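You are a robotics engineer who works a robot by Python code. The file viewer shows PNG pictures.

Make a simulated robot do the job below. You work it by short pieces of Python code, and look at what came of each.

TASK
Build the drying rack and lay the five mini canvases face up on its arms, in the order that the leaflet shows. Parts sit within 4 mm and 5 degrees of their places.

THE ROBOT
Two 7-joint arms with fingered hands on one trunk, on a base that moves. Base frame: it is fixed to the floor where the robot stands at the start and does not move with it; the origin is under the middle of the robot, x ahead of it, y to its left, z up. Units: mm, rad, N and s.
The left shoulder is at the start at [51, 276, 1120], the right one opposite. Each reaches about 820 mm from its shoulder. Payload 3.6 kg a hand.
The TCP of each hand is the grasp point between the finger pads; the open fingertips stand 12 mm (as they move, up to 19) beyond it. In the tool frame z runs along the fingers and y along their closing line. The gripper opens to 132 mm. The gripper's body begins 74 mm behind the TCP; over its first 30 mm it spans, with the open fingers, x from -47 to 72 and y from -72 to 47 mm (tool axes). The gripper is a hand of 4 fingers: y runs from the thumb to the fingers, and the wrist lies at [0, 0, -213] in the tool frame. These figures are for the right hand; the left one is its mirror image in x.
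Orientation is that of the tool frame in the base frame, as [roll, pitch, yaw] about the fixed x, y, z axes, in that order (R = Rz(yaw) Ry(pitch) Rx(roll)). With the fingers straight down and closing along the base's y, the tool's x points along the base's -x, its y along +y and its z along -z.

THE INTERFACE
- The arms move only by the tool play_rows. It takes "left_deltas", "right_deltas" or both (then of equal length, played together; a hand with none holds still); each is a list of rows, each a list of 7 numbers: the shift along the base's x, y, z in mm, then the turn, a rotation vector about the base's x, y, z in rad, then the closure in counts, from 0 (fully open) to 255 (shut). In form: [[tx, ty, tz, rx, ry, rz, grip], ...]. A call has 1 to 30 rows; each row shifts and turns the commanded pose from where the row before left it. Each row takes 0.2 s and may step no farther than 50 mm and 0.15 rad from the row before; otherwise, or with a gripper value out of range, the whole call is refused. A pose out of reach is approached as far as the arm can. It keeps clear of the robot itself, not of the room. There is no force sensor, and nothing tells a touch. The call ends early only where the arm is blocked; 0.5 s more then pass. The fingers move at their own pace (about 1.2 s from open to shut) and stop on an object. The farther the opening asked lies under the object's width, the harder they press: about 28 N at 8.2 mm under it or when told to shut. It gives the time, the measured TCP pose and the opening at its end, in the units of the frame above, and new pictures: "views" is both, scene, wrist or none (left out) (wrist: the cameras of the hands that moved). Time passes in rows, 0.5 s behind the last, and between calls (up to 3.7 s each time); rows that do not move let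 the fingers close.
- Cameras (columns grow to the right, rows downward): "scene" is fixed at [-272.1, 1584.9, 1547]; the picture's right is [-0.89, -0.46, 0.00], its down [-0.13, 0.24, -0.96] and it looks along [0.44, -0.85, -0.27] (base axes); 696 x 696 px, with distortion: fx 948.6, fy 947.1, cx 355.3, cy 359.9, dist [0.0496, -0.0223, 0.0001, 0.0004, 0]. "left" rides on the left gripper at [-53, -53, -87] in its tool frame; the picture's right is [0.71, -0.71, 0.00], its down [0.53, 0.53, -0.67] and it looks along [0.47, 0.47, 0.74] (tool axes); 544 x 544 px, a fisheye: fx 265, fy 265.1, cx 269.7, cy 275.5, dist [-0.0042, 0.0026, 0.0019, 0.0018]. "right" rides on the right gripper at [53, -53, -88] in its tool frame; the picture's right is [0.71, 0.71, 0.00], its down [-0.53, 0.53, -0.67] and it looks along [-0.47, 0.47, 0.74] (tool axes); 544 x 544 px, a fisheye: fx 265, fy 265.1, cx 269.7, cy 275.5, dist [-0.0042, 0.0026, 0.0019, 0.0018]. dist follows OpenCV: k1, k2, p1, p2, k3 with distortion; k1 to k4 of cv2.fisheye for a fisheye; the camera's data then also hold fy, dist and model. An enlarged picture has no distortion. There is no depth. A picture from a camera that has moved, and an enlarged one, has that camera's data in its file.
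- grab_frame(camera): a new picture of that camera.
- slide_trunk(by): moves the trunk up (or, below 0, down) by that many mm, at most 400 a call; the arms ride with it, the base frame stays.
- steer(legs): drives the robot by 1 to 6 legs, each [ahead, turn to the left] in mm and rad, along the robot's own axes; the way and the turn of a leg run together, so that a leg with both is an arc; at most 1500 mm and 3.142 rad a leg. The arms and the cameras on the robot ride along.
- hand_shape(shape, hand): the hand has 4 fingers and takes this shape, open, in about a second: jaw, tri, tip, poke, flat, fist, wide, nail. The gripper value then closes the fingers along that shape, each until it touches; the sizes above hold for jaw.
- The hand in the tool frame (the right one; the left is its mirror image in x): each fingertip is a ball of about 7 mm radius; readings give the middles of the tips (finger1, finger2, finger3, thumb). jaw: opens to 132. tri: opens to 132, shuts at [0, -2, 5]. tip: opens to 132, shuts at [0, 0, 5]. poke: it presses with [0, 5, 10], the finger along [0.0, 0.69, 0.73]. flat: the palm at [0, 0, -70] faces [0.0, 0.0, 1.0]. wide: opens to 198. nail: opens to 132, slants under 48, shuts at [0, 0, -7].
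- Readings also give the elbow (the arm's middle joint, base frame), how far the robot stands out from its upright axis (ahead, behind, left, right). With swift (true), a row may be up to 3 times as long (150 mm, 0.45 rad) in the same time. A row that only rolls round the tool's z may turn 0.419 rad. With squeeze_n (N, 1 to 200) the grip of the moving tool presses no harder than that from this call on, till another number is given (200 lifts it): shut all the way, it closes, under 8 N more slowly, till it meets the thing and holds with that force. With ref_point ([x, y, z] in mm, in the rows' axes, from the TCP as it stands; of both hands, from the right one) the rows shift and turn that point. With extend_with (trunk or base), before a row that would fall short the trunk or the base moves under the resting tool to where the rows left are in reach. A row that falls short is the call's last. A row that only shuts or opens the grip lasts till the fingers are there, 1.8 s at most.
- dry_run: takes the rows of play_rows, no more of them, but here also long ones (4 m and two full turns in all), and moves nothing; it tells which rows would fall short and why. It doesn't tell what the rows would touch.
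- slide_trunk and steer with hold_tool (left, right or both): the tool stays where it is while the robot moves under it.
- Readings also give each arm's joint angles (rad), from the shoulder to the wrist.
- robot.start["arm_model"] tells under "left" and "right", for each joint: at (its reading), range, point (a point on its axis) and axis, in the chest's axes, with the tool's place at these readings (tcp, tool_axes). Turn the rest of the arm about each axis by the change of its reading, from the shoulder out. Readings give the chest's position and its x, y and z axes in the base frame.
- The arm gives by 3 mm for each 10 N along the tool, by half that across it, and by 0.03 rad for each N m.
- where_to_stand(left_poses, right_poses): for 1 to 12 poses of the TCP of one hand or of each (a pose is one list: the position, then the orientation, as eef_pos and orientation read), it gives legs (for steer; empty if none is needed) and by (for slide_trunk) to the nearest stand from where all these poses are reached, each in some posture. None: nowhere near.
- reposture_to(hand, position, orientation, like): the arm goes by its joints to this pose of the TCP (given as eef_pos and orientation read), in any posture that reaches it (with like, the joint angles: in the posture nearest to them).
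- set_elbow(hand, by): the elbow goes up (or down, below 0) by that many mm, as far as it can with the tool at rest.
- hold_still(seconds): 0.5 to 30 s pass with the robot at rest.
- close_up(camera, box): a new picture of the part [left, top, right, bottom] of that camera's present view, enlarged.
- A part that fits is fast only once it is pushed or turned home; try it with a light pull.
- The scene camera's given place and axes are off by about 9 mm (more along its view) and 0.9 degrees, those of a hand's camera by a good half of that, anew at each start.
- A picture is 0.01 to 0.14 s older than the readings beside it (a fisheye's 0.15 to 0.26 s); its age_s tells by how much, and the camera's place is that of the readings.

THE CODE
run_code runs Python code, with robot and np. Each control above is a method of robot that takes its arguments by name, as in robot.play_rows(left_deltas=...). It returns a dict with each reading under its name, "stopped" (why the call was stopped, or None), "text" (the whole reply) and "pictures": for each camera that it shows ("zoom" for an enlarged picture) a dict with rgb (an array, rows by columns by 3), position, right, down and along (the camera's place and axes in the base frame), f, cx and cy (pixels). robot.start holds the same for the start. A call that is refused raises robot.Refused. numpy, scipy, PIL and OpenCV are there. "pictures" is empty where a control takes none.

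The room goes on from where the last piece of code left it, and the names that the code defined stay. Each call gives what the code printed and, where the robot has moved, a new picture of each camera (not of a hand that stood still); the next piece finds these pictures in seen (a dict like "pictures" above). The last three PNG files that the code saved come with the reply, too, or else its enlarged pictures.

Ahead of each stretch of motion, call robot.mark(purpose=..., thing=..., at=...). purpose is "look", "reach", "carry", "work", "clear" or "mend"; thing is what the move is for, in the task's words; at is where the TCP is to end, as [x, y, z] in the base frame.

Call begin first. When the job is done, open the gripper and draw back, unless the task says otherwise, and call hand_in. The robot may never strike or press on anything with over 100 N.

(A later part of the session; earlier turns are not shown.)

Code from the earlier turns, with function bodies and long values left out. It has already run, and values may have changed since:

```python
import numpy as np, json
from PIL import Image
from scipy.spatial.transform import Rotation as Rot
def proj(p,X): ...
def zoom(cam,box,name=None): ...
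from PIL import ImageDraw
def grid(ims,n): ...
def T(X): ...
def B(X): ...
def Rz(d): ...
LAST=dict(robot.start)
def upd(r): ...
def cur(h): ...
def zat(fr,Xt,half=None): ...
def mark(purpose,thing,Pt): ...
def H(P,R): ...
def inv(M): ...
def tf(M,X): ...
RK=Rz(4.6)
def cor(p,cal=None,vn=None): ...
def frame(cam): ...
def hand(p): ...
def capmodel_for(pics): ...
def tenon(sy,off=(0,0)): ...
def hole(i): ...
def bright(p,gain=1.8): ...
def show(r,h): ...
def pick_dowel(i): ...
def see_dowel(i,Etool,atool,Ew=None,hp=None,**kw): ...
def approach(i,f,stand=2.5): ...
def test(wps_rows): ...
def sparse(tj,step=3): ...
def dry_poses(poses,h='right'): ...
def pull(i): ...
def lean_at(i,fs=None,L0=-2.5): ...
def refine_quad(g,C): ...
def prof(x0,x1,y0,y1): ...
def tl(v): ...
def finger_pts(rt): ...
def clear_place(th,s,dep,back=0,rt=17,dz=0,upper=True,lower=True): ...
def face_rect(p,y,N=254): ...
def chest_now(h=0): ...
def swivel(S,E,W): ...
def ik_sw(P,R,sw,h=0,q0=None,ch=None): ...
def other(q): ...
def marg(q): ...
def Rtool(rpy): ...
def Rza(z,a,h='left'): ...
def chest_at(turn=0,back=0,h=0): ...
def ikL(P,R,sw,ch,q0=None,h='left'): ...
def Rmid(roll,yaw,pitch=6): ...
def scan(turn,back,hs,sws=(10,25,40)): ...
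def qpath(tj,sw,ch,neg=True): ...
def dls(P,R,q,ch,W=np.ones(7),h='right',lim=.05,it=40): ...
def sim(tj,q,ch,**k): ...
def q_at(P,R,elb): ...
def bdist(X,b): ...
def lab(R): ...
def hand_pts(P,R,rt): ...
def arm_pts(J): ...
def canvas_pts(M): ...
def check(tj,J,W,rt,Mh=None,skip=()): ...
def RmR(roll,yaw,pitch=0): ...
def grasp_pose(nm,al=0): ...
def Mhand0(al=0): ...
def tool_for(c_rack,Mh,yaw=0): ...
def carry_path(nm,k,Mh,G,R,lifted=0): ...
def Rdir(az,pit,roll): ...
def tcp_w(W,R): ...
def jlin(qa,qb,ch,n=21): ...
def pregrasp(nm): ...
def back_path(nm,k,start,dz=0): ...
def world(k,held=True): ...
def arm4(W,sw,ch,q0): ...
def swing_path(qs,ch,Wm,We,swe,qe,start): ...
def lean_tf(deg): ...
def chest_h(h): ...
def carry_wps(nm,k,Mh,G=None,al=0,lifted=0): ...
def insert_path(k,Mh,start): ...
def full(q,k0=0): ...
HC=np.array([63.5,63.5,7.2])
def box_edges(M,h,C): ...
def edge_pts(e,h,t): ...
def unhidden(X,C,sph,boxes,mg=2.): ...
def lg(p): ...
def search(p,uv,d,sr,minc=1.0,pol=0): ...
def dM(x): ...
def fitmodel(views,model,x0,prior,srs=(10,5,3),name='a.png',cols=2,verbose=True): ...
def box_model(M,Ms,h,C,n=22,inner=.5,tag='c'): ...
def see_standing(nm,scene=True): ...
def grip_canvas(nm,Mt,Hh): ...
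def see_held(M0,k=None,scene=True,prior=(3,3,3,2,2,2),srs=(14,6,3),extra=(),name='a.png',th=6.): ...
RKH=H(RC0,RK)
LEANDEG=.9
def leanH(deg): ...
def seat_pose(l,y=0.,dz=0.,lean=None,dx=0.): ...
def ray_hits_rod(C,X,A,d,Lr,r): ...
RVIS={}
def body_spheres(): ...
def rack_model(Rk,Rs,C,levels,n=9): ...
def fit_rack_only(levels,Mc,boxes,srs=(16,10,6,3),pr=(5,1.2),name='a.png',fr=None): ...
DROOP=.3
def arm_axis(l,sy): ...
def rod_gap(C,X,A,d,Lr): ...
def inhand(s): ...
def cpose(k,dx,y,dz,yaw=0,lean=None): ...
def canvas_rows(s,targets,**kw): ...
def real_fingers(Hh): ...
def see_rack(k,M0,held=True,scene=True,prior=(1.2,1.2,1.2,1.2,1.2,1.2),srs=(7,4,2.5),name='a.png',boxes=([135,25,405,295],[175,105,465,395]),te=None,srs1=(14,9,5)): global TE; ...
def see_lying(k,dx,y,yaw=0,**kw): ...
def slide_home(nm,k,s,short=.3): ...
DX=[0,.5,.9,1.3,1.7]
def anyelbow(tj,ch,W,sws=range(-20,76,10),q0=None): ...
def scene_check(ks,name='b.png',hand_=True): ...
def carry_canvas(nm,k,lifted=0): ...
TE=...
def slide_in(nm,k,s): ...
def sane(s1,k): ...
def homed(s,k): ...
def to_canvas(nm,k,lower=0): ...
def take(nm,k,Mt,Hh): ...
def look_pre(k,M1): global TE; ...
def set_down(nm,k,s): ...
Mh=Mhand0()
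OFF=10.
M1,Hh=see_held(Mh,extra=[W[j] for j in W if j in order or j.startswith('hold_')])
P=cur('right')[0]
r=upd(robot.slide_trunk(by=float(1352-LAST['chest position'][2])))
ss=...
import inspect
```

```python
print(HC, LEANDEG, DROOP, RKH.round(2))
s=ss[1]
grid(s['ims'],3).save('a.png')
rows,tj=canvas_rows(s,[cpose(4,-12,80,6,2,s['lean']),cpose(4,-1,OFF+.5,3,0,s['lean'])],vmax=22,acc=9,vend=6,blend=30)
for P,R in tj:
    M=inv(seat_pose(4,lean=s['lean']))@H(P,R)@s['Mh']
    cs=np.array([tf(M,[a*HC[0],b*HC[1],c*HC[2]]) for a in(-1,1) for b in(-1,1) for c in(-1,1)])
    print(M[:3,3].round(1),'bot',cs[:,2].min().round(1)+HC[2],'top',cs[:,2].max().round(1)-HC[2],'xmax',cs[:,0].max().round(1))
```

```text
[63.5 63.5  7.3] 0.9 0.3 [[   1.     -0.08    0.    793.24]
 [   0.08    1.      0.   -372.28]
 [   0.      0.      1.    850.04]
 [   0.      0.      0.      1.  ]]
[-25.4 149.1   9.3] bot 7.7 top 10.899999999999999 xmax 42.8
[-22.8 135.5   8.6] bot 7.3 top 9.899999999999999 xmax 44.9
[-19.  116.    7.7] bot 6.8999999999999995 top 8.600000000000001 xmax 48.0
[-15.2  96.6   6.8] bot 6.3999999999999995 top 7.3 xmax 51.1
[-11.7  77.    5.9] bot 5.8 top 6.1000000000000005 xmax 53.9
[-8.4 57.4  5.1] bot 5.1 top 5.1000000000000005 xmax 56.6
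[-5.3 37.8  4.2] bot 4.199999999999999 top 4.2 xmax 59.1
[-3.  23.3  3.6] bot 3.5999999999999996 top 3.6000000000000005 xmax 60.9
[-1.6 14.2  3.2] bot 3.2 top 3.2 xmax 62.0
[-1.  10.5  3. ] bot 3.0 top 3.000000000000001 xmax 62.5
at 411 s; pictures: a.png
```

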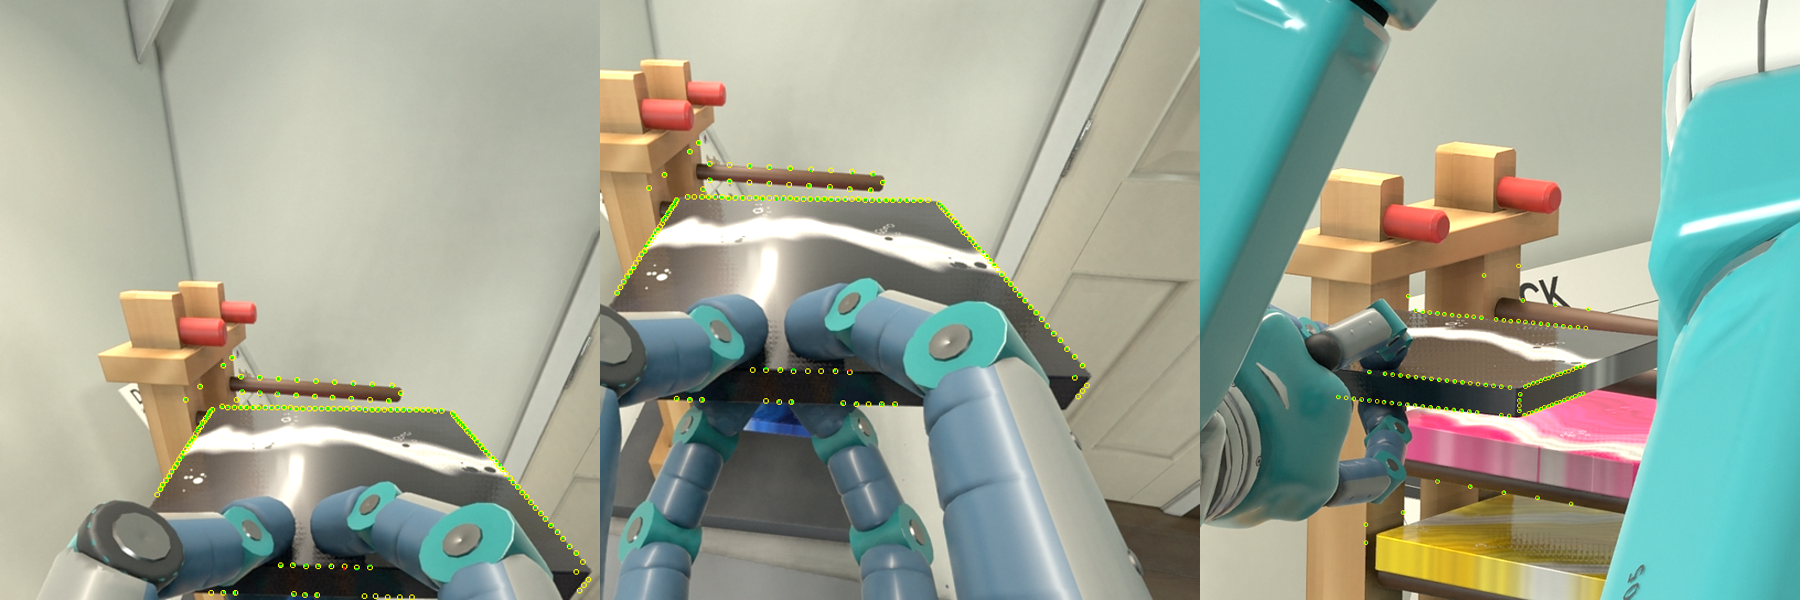

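```python
mark('carry','black canvas onto the top arms',tf(cpose(4,0,OFF,0),[0,63.5-4,0]))
s1=slide_in('black',4,s)
print(sane(s1,4))
```

```text
{'hand': (4.6, 'arm4_1', 9)} (159, 'cap', 9, 60)
10 rows; every row is in reach
  t 413.8 P [ 710.7 -311.6 1140. ] w 19.4 elb [ 577. -191. 1389.] 
  q [1.665, 0.476, -2.562, 1.388, 1.484, -1.859, -1.108]
  fit ['99/121 0.13', '104/121 0.12', '48/55 0.22']
  canvas vs seat [-0.33  9.7   1.78  0.36 -0.01  0.06] thick 11.0 lean 0.9 tool err [-0.9   1.45  1.6   0.05  0.14 -0.03] sd [0.12 0.16 0.1  0.05 0.1  0.1 ]
True
at 414 s; pictures: scene, right, b.png
```

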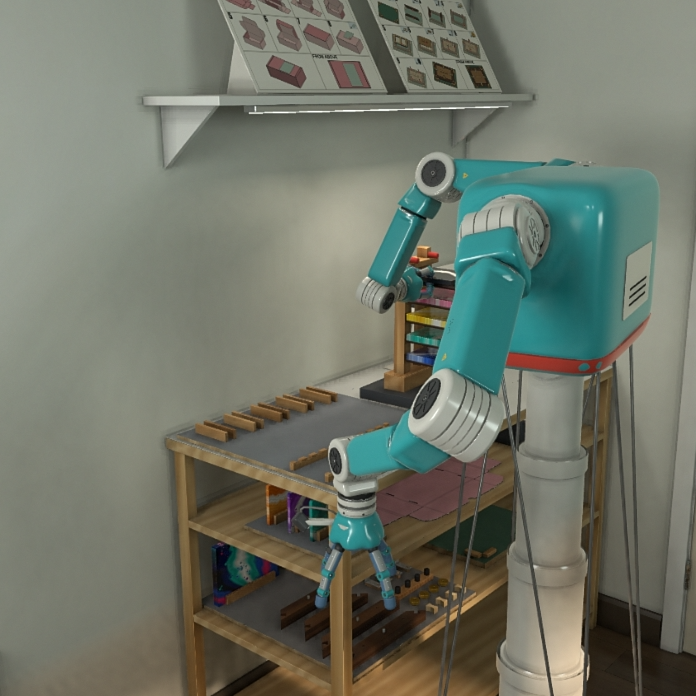

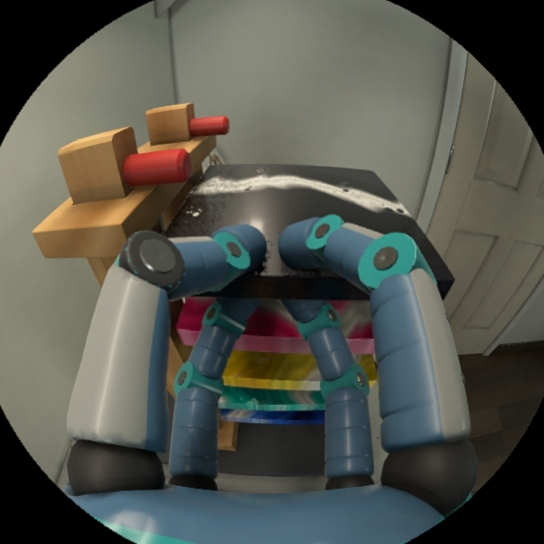

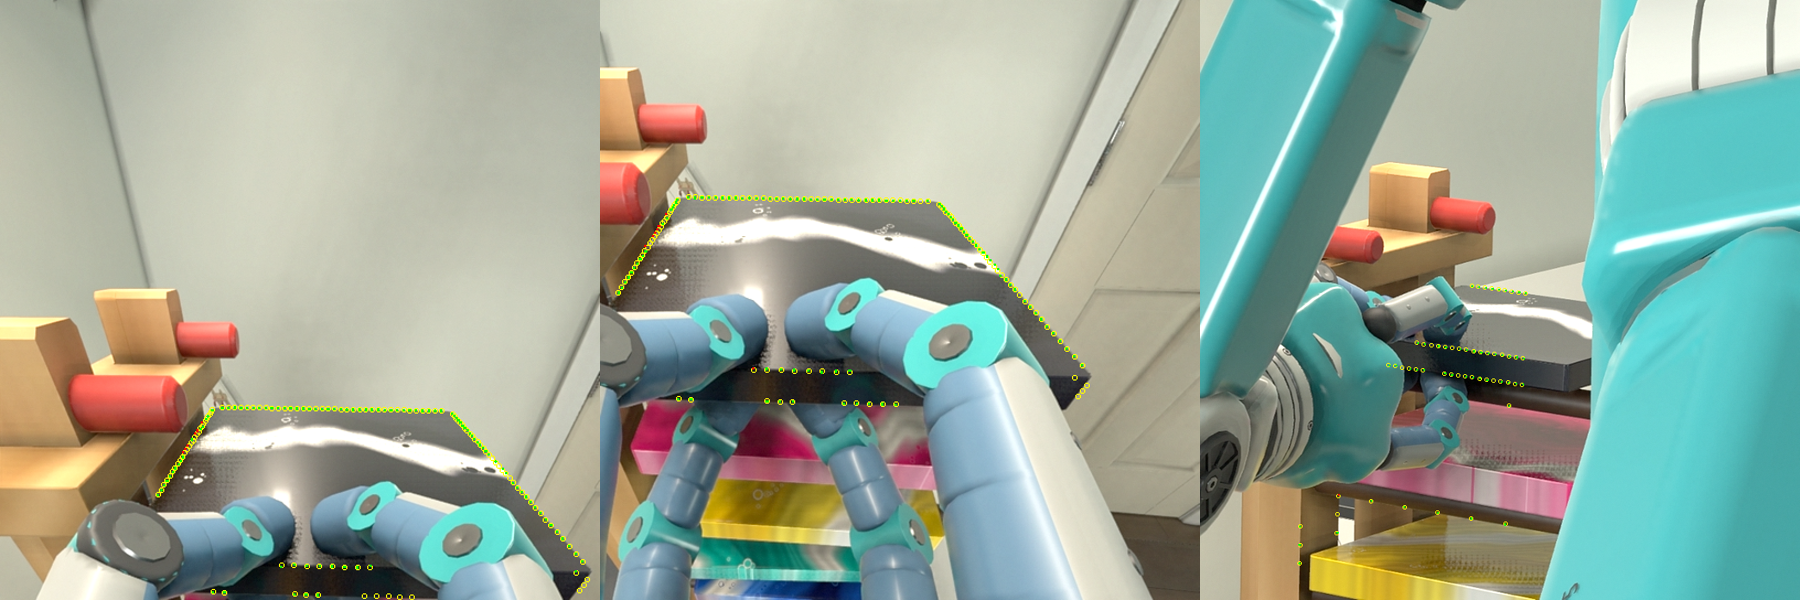

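```python
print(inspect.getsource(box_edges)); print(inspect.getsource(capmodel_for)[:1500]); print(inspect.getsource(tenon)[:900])
MEAS={0:(-0.9,-1.2,0.4),1:(0.7,-1.0,1.0),2:(0.5,0.4,-1.5),3:(-0.2,0.1,-0.7)}
fr=frame('right'); Hh=hand(fr)
piv=H(Hh[:3,3],np.eye(3)); Er=piv@dM(s1['x'][7:13])@inv(piv); S=inv(Er)
ims=[]
for b in ([20,80,260,320],[140,270,400,530]):
    p=zoom('right',b); p['M']=fr['M']; q=cor(p); C=T(q['position']); im=bright(p,1.5); d=ImageDraw.Draw(im)
    objs=[(S@cpose(l,*MEAS[l][:2],-.7,MEAS[l][2]),HC) for l in range(4)]+[(S@RKH@leanH(.9)@H([0,0,312],np.eye(3)),np.array([25,75,7.]))]
    for M,h in objs:
        X=box_model(M,M,h,C,n=30)[0]
        for u in proj(q,B(X)):
            if abs(u).max()<2000: d.ellipse([u[0]-1,u[1]-1,u[0]+1,u[1]+1],fill=(0,255,0))
    ims.append(im.resize((800,800),Image.BICUBIC))
grid(ims,2).save('a.png')
```

```text
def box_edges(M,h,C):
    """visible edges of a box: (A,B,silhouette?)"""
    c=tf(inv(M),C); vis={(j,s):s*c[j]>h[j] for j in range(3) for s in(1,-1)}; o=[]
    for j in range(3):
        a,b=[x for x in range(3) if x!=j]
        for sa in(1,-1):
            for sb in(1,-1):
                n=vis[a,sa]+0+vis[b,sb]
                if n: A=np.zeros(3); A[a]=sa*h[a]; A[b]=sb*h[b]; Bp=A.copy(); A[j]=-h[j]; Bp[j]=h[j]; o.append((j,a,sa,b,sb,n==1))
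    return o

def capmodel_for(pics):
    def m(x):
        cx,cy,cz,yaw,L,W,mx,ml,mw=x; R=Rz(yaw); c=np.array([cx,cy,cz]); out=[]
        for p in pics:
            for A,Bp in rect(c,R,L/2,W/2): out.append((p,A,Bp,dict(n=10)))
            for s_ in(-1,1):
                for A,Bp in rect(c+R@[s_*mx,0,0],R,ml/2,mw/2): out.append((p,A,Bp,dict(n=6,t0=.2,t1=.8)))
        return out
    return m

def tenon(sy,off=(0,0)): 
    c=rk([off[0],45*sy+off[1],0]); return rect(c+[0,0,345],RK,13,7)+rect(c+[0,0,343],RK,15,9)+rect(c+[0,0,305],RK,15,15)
at 414 s; pictures: a.png
```

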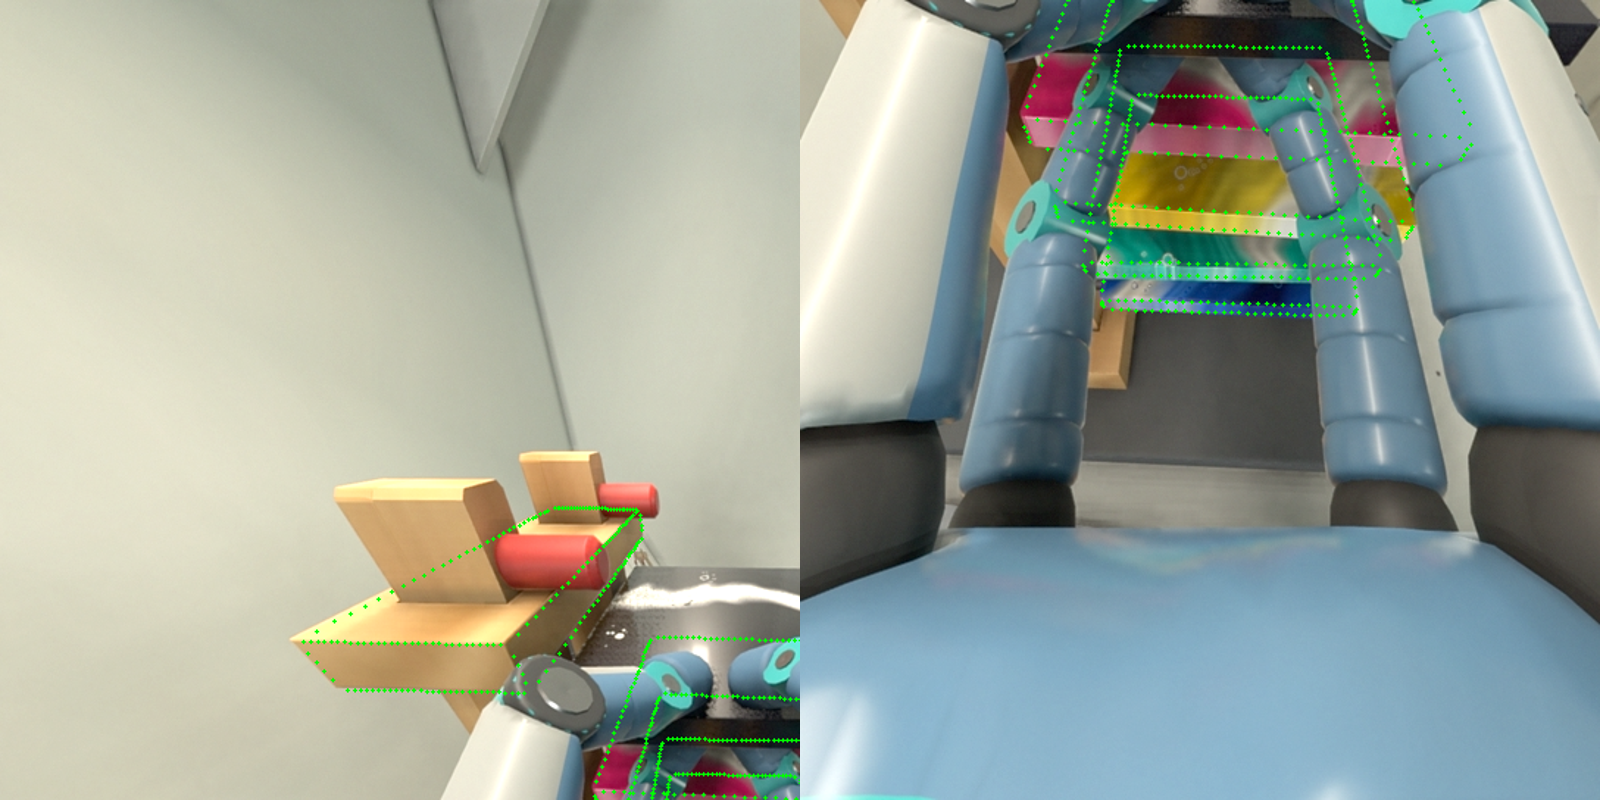

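```python
CAPP=np.zeros(5)
def see_top(M0,held=True,prior=(.6,.6,.6,.6,.6,.5),srs=(8,4,2.5),name='a.png',te=None,boxes=([20,90,240,310],[135,100,465,430],[150,260,400,510]),k=4):
    global TE
    RVIS.clear(); fr=frame('right'); Hh=hand(fr); sph=real_fingers(Hh); Mw=Hh@M0 if held else M0; views=[]; hc=HC-[0,0,1.6*held]
    for b in boxes: p=zoom('right',b); p['M']=fr['M']; views.append(dict(p=p,sph=sph,k=p['f']/420,gain=1.3,hand=True))
    a,b=hand_pts(Hh[:3,3],Hh[:3,:3],16); c,d=body_spheres(); cc,Rc=chest_now()
    views.append(dict(p=zat(frame('scene'),seat_pose(k)[:3,3]+[30,0,0],52),sph=(np.r_[a,c],np.r_[b+1,d-4]),gain=1.4,hand=False))
    piv=H(Hh[:3,3],np.eye(3))
    def geo(x): return piv@dM(x[7:13])@inv(piv),RKH@leanH(LEANDEG+x[13])
    def objs(x,v):
        Er,Rk=geo(x); S=inv(Er) if v['hand'] else H(x[14:17],np.eye(3)); Mc=S@(Er@Mw if held else Mw)@dM(x); Rk=S@Rk
        o=[('c',Mc,hc+[0,0,x[6]],36),('cap',Rk@H([x[17],x[18],312],Rz(x[19])),np.array([25+x[20],75+x[21],7.]),24)]
        o+=[('ten',Rk@H([0,45*sy,331.],np.eye(3)),np.array([15,9,12.]),8) for sy in(1,-1)]
        o+=[('low',S@cpose(l,MEAS[l][0]+x[22+3*l],MEAS[l][1]+x[23+3*l],-.7,MEAS[l][2]+x[24+3*l],LEANDEG+x[13]),HC,30) for l in range(4)]
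        return o,Rk
    def model(x,vi,C,xs):
        v=views[vi]; o,Rk=objs(x,v); os_,Rs=objs(xs,v); key=(vi,tuple(xs.round(5))); X=[];Tn=[];W=[]
        for i,((t,M,h,n),(_,Ms,hs,_)) in enumerate(zip(o,os_)):
            for e in box_edges(Ms,hs,C):
                if t=='ten' and e[0]!=2: continue
                tt=np.linspace(-.9,.9,n) if (hs[e[0]]>20 or t=='ten') else np.linspace(-.55,.55,4); hh=h-(.45*np.array([1,1,0]) if t=='ten' else 0)
                X.append(tf(M,edge_pts(e,hh,tt))); Tn.append(np.tile(M[:3,e[0]],(len(tt),1)))
                if key not in RVIS:
                    Xs=X[-1]; w=np.full(len(tt),(1 if e[5] else .5)*(1 if t=='c' else .7))
                    bx=[(M2[:3,3],M2[:3,:3],h2+(0 if t2!='ten' else np.array([0,0,2]))) for j,(t2,M2,h2,_) in enumerate(os_) if j!=i]+[(tf(Rs,[-27,45*sy,326]),RK,[14,6,6]) for sy in(1,-1)]+[(tf(Rs,[0,45,170]),RK,[15,15,135])]+([] if v['hand'] else [(cc+[0,0,-10],Rc,[125,215,165])])
                    w[~unhidden(Xs,C,None,bx,mg=1.)]=0
                    if not v['hand'] and t in('c','low'):
                        c_=tf(inv(Rs),C); Xr=tf(inv(Rs),Xs)
                        for l in range(5):
                            for sy in(1,-1): g,t_,Lx=rod_gap(c_,Xr,*arm_axis(l,sy),150); w[(g<7.5)&(t_<Lx)&(t_>0)]=0; w[(e[0]==0)&e[5]&(np.abs(g-6)<1.3)]=0
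                    W.append(w)
        if key not in RVIS: RVIS[key]=np.concatenate(W)
        w=RVIS[key]; X=np.concatenate(X); Tn=np.concatenate(Tn); ok=w>0
        return X[ok],Tn[ok],w[ok],None
    x0=np.zeros(34); x0[7:13]=TE if te is None else te; x0[17:22]=CAPP
    pr=np.array(list(prior)+[.5 if held else .25]+[2.]*3+[.4]*3+[.08]+[.4]*3+[1,.7,.4,.8,.5]+[.4,.35,.3]*4)
    x,sd,o=fitmodel(views,model,x0,pr,srs=srs,name=name,cols=2)
    Er,Rk=geo(x); Mc=(Er@Mw if held else Mw)@dM(x); Ht=Er@Hh; E=inv(seat_pose(k,lean=LEANDEG+x[13]))@Mc; e=np.r_[E[:3,3],np.degrees(Rot.from_matrix(E[:3,:3]).as_rotvec())]; TE=x[7:13]*.9
    print('  canvas vs seat',e.round(2),'thick',round(2*(hc[2]+x[6]),1),'lean',round(LEANDEG+x[13],2),'tool err',x[7:13].round(2),'sd',sd[:6].round(2),sd[7:13].round(2)); print('  scene shift',x[14:17].round(2),'cap',x[17:22].round(2),'low',x[22:].round(1))
    return dict(Mc=Mc,Ht=Ht,Mh=inv(Ht)@Mc,e=e,lean=LEANDEG+x[13],ims=o['ims'],x=x)
s1b=see_top(s1['Mh'],te=s1['x'][7:13])
```

```text
fit ['153/381 0.33', '245/381 0.34', '107/381 0.51', '143/303 0.43']
  canvas vs seat [-0.32  8.78  1.25  0.32  0.15  0.17] thick 11.1 lean 0.99 tool err [-1.22  0.51  0.83 -0.    0.32 -0.01] sd [0.15 0.17 0.11 0.06 0.13 0.13] [0.44 0.24 0.16 0.09 0.15 0.15]
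  scene shift [0.47 0.3  0.38] cap [ 0.53 -0.47 -0.03 -0.04  0.06] low [-0.  -0.6 -0.4 -0.   0.6 -0.1  0.8  0.4  0.1  0.1 -0.1 -0.2]
at 414 s; pictures: a.png
```

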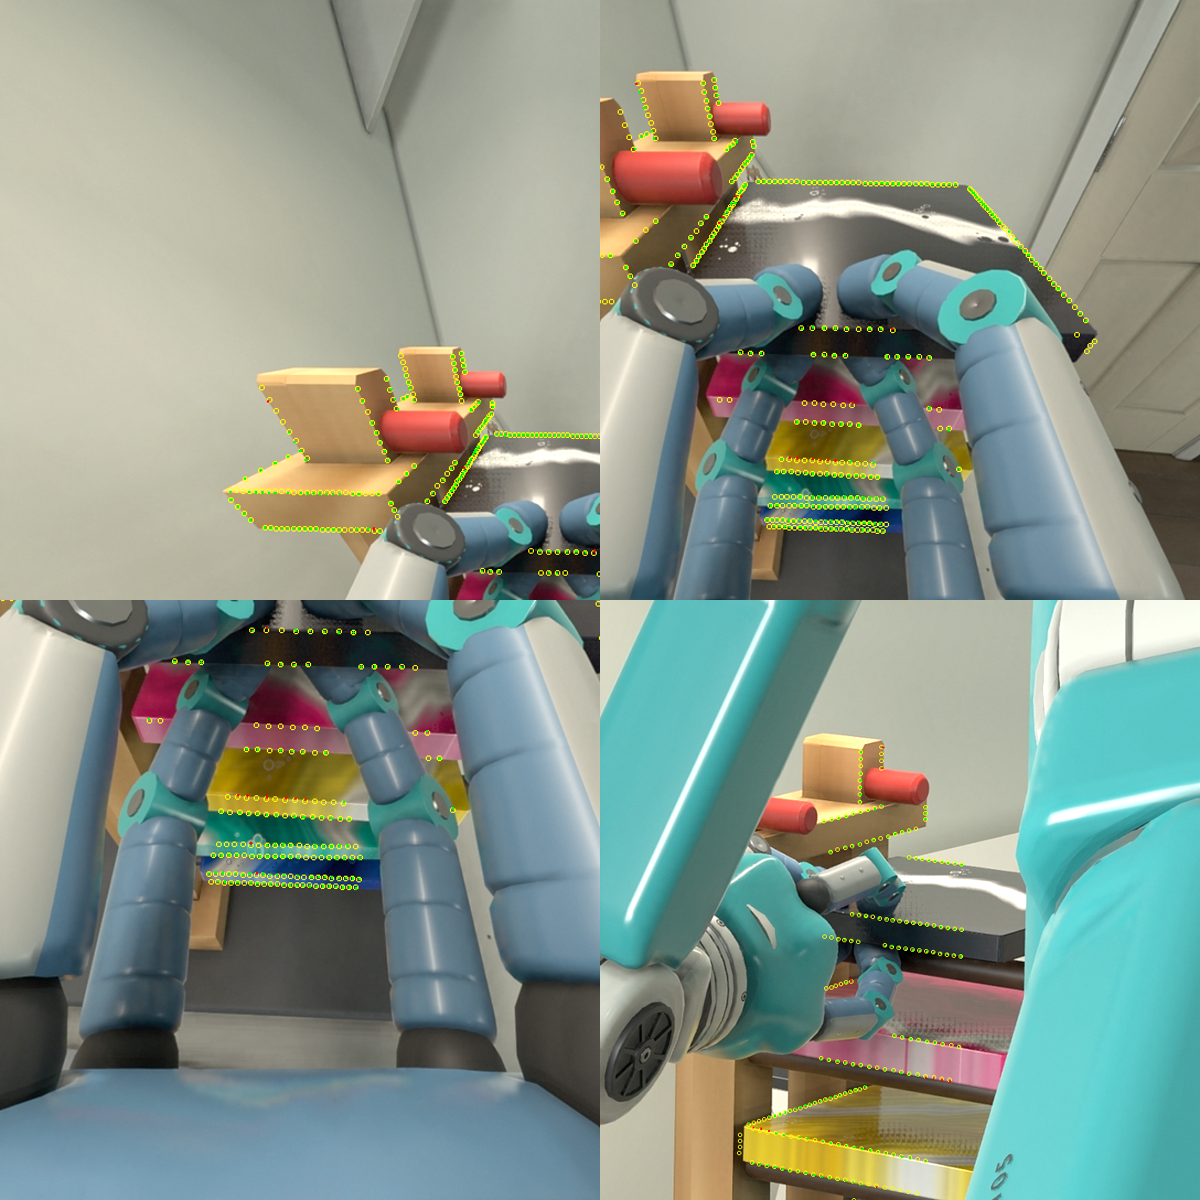

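```python
CAPP=s1b['x'][17:22].copy()
s2=set_down('black',4,s1b)
s2b=see_top(cpose(4,DX[4],OFF,-.5),held=False,prior=(2,2,.5,.3,.4,2),srs=(10,5,2.5),name='b.png',te=s1b['x'][7:13])
print('TCP vs canvas',tf(inv(s2b['Mc']),s2b['Ht'][:3,3]).round(2))
```

```text
t 415.4 P [ 713.1 -310.5 1138.2] w 40.0 elb [ 574. -186. 1389.] 
  t 418.0 P [ 695.6 -287.3 1135.3] w 0.0 elb [ 575. -178. 1388.] 
  fit ['116/141 0.17', '116/141 0.13', '49/58 0.18']
  canvas vs seat [ 2.08 10.89  0.05  0.01 -0.49  0.18] thick 14.5 lean 0.87 tool err [-0.64  2.26  2.23 -0.1   0.1   0.09] sd [0.4  0.41 0.23 0.14 0.19 0.31]
  TCP vs canvas [-2.3  83.28  0.14]
  fit ['173/366 0.35', '244/366 0.32', '73/366 0.56', '131/296 0.54']
  canvas vs seat [ 2.31  9.31 -0.66  0.01 -0.44  0.23] thick 14.5 lean 0.96 tool err [-0.19  1.13  1.77 -0.    0.23 -0.12] sd [0.38 0.38 0.16 0.09 0.15 0.21] [0.49 0.25 0.21 0.09 0.13 0.16]
  scene shift [0.48 0.28 0.34] cap [ 1.04 -1.03 -0.07  0.22  0.04] low [ 0.  -0.6 -0.2 -0.   0.5 -0.   0.8  0.4 -0.   0.   0.2 -0.1]
TCP vs canvas [-1.69 83.69  0.5 ]
at 418 s; pictures: scene, right, a.png, b.png
```

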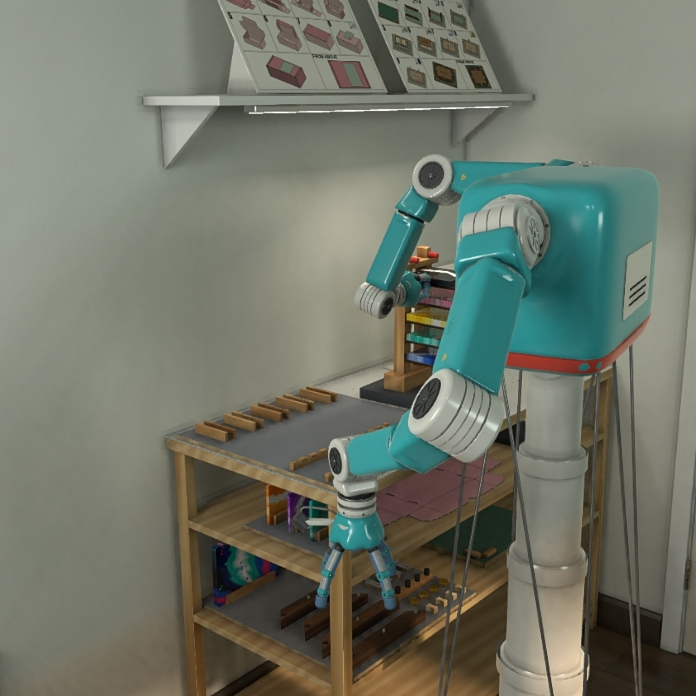

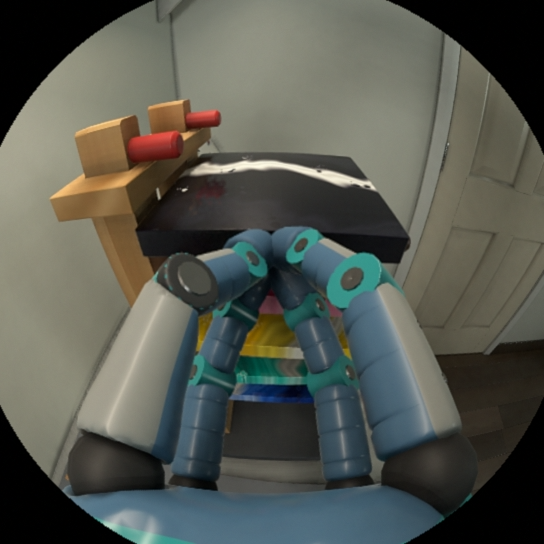

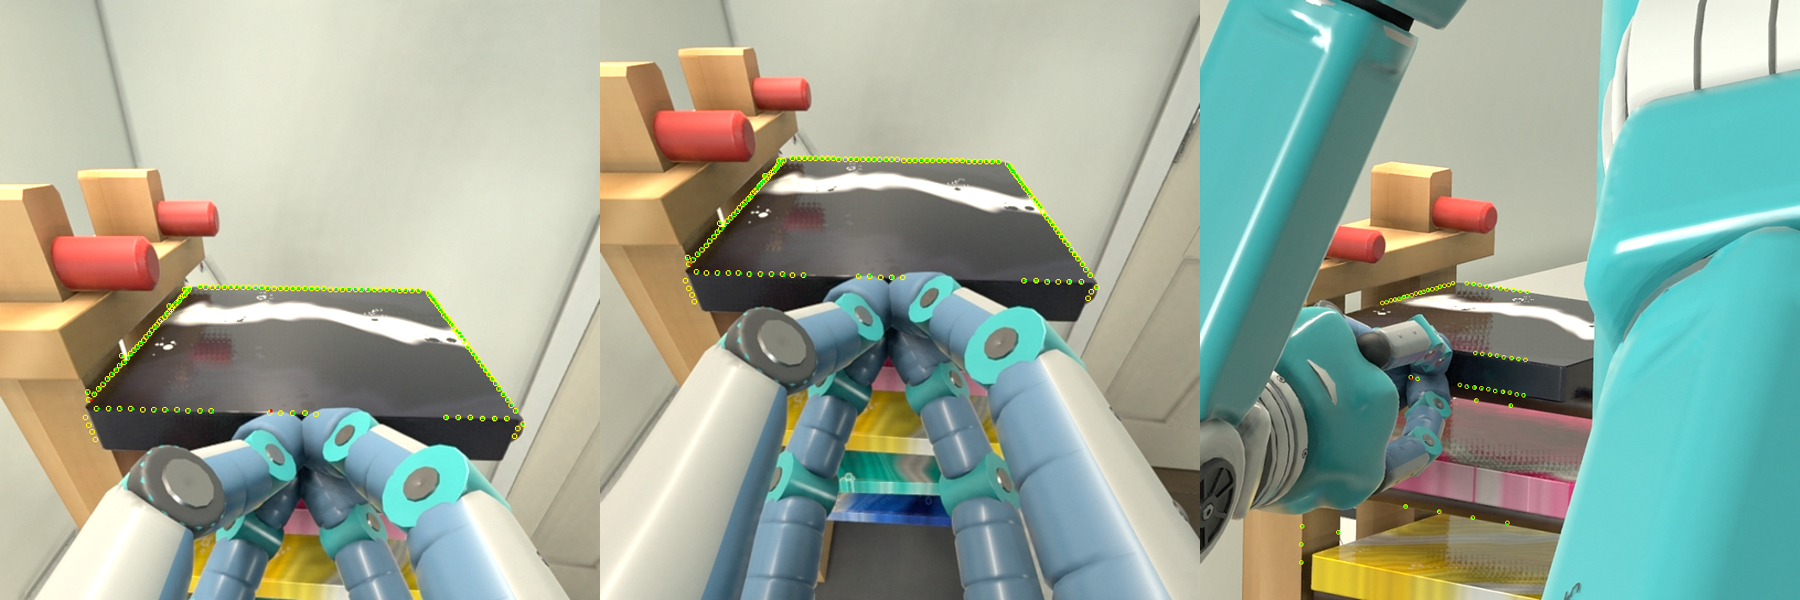

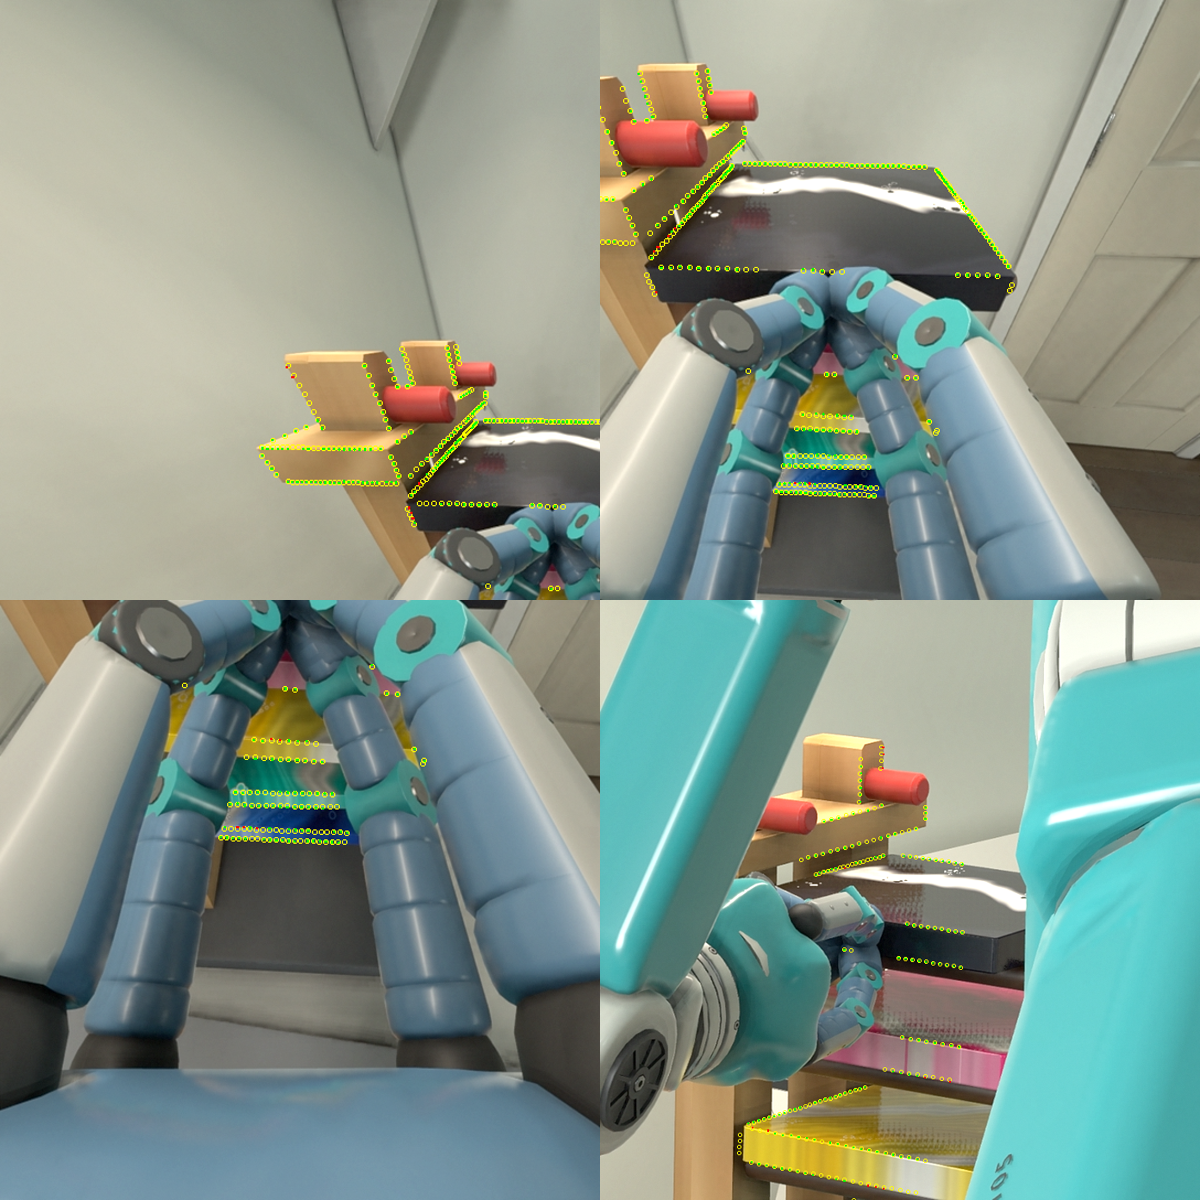

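```python
su=dict(s2b); su['e']=s2b['e'].copy(); su['e'][1]=9.6
s3=slide_home('black',4,su,short=0.)
s3b=see_top(cpose(4,2.2,0,-.5),held=False,prior=(2,2,.5,.3,.4,2),srs=(10,5,2.5),name='b.png',te=s2b['x'][7:13])
print(homed(s3,4),homed(s3b,4))
```

```text
slide 13.9
  t 419.6 P [ 698.8 -301.4 1133.6] w 0.0 elb [ 575. -187. 1387.] 
  fit ['118/135 0.09', '115/135 0.14', '41/49 0.23']
  canvas vs seat [ 2.65  1.78 -0.12 -0.09 -0.53  1.55] thick 14.6 lean 0.89 tool err [-0.67  2.57  2.92 -0.13  0.27  0.13] sd [0.39 0.38 0.24 0.16 0.21 0.31]
  TCP vs canvas [ 0.46 78.98  0.07]
  fit ['180/378 0.44', '232/378 0.37', '79/378 0.51', '121/282 0.46']
  canvas vs seat [ 3.43  1.25 -0.69  0.02 -0.47  1.07] thick 14.6 lean 0.96 tool err [-0.11  1.39  2.09 -0.09  0.13 -0.07] sd [0.38 0.36 0.16 0.09 0.15 0.2 ] [0.46 0.23 0.21 0.08 0.14 0.16]
  scene shift [0.48 0.31 0.31] cap [ 1.02 -1.15 -0.21  0.16  0.02] low [ 0.  -0.7 -0.3 -0.   0.5 -0.1  0.7  0.4 -0.1  0.   0.  -0.1]
False False
at 420 s; pictures: scene, right, a.png, b.png
```

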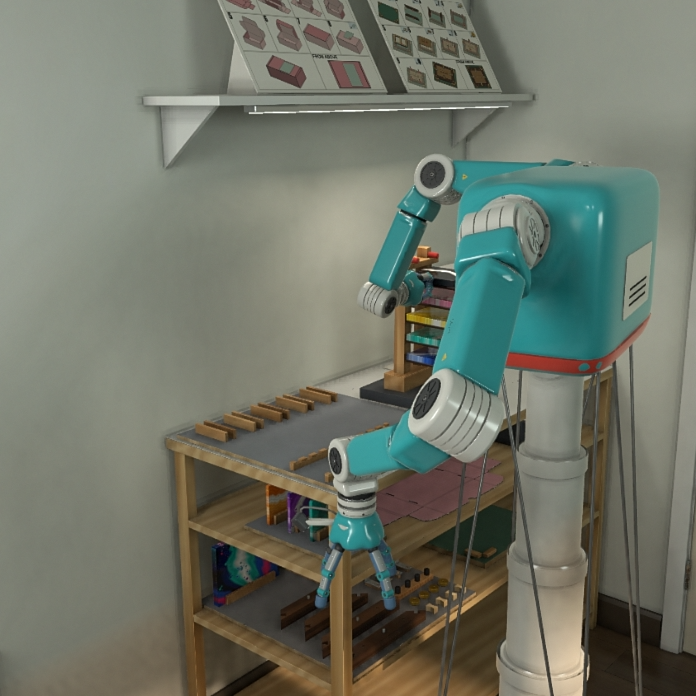

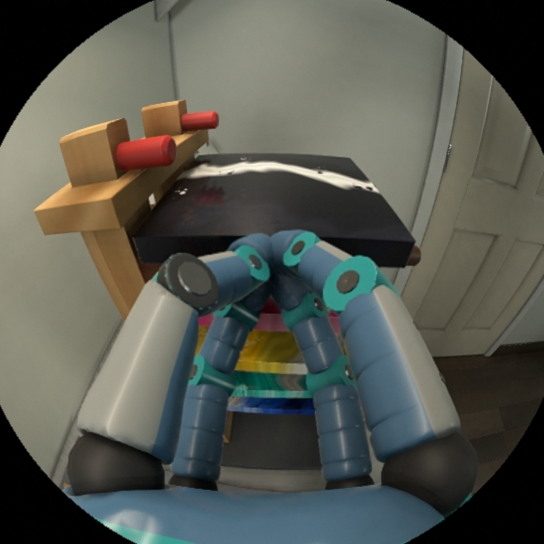

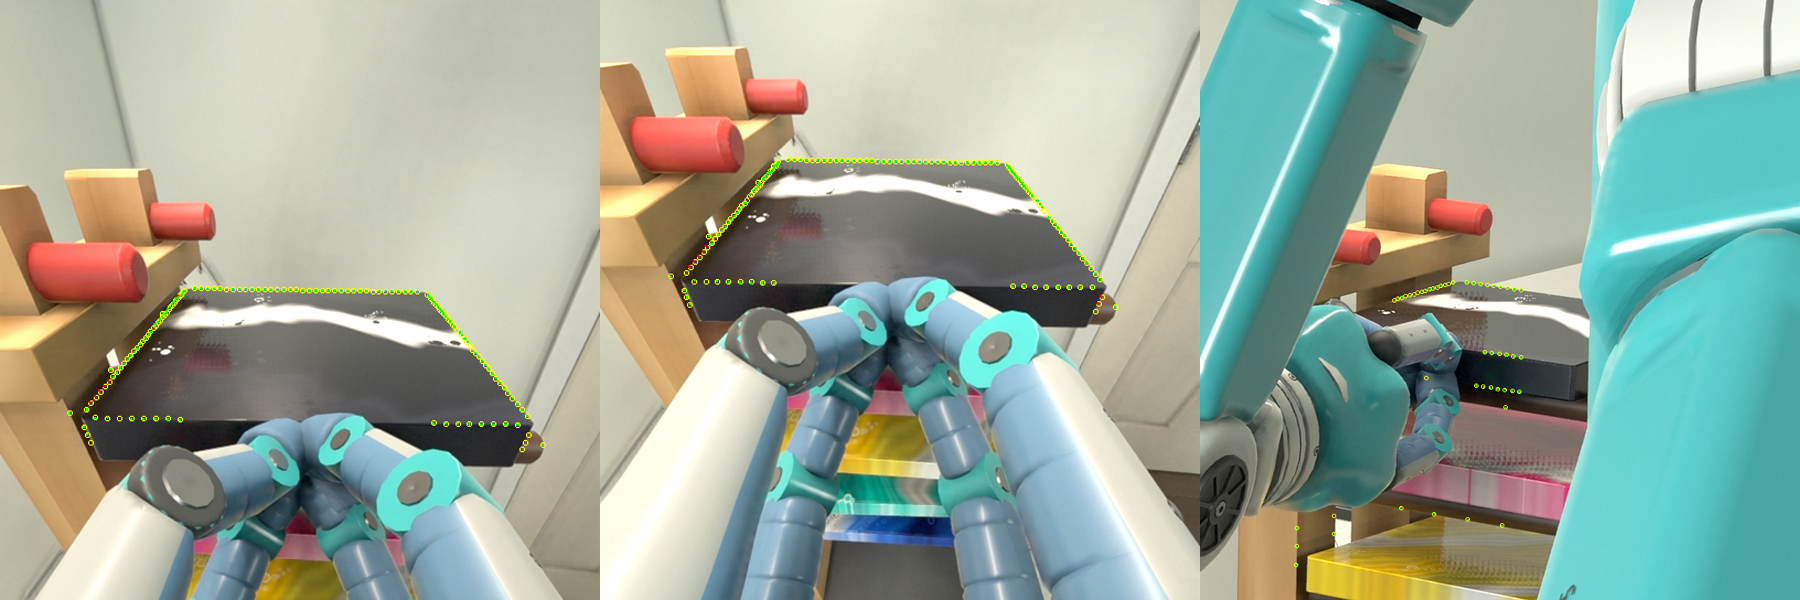

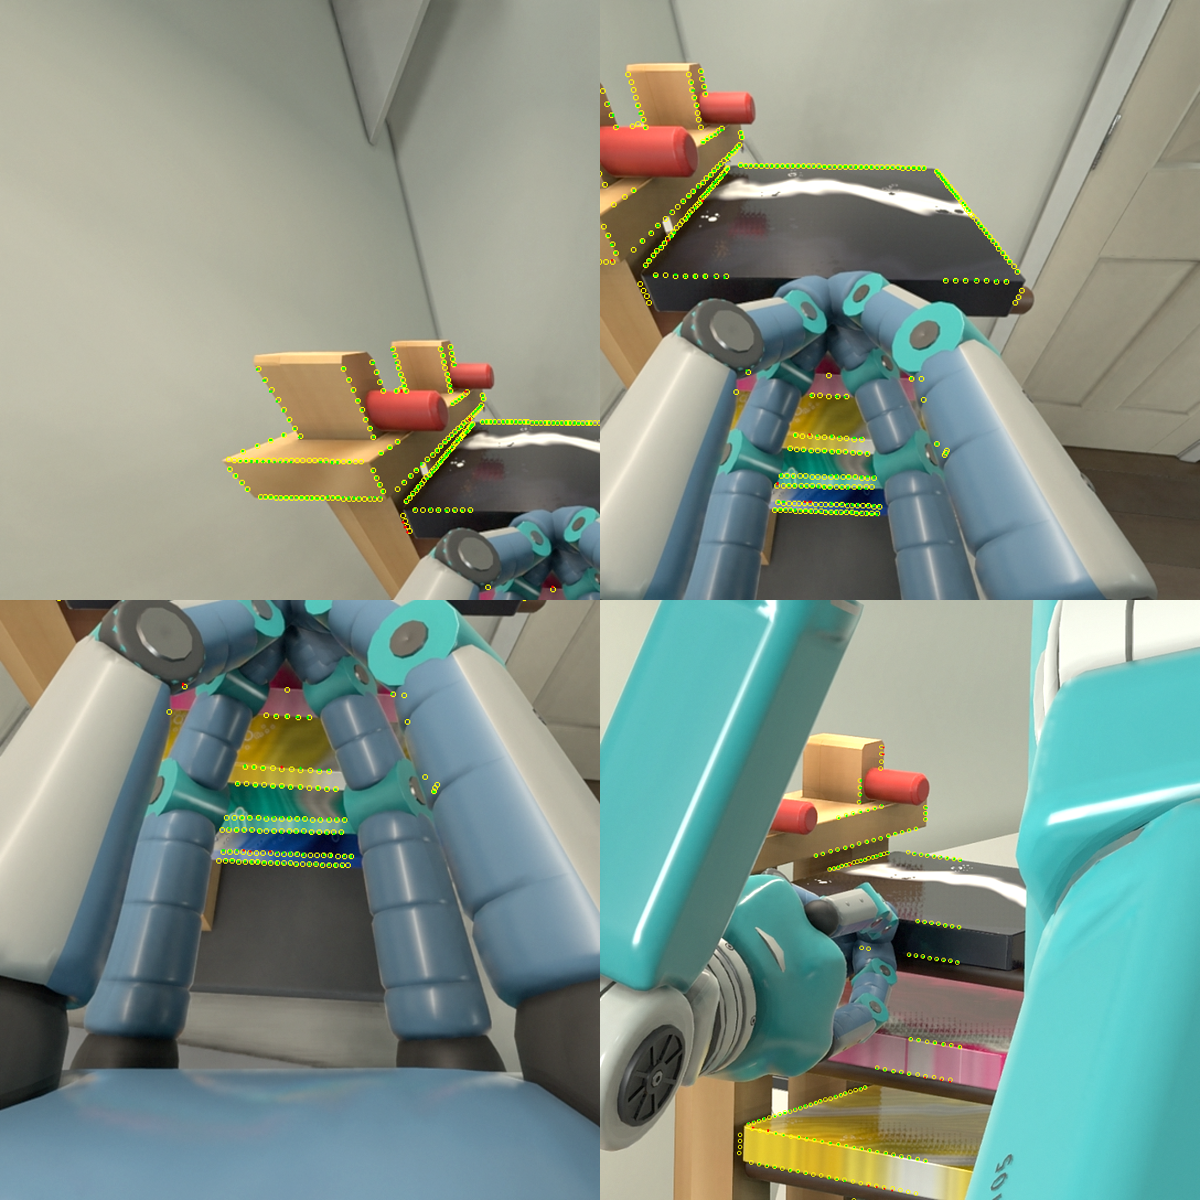

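```python
fr=frame('right'); Hh=hand(fr)
def ov(s,dx=None,y=None):
    piv=H(Hh[:3,3],np.eye(3)); Er=piv@dM(s['x'][7:13])@inv(piv); S=inv(Er); Rk=S@RKH@leanH(s['lean']); Mc=S@s['Mc']; return S,Rk,Mc
ims=[]
for b in ([365,205,455,295],[100,205,190,295],[130,140,220,230]):
    p=zoom('right',b); p['M']=fr['M']; q=cor(p); C=T(q['position']); im=bright(p,2.6); raw_=im.copy(); d=ImageDraw.Draw(im)
    for s_,col in((s3,(0,255,0)),(s3b,(255,0,255))):
        S,Rk,Mc=ov(s_)
        X=[box_model(Mc,Mc,HC,C,n=90)[0]]
        for sy in(1,-1):
            A,dd=arm_axis(4,sy); th=np.linspace(0,2*np.pi,40)[:,None]
            for s__,r_ in((150,4.7),(148.7,6),(0,6)): X.append(tf(Rk,A+dd*s__+r_*(np.cos(th)*[0,1,0]+np.sin(th)*[0,0,1])))
            for a_,b_ in((-15,15),(15,15),(-15,-15)): X.append(tf(Rk,np.c_[np.full(30,a_),np.full(30,45*sy+b_),np.linspace(240,305,30)]))
        for u in proj(q,B(np.concatenate(X))):
            if abs(u).max()<2000: d.ellipse([u[0]-.8,u[1]-.8,u[0]+.8,u[1]+.8],fill=col)
    ims+=[raw_.resize((600,600),Image.BICUBIC),im.resize((600,600),Image.BICUBIC)]
grid(ims[0::2]+ims[1::2],3).save('a.png')
```

```text
at 420 s; pictures: a.png
```

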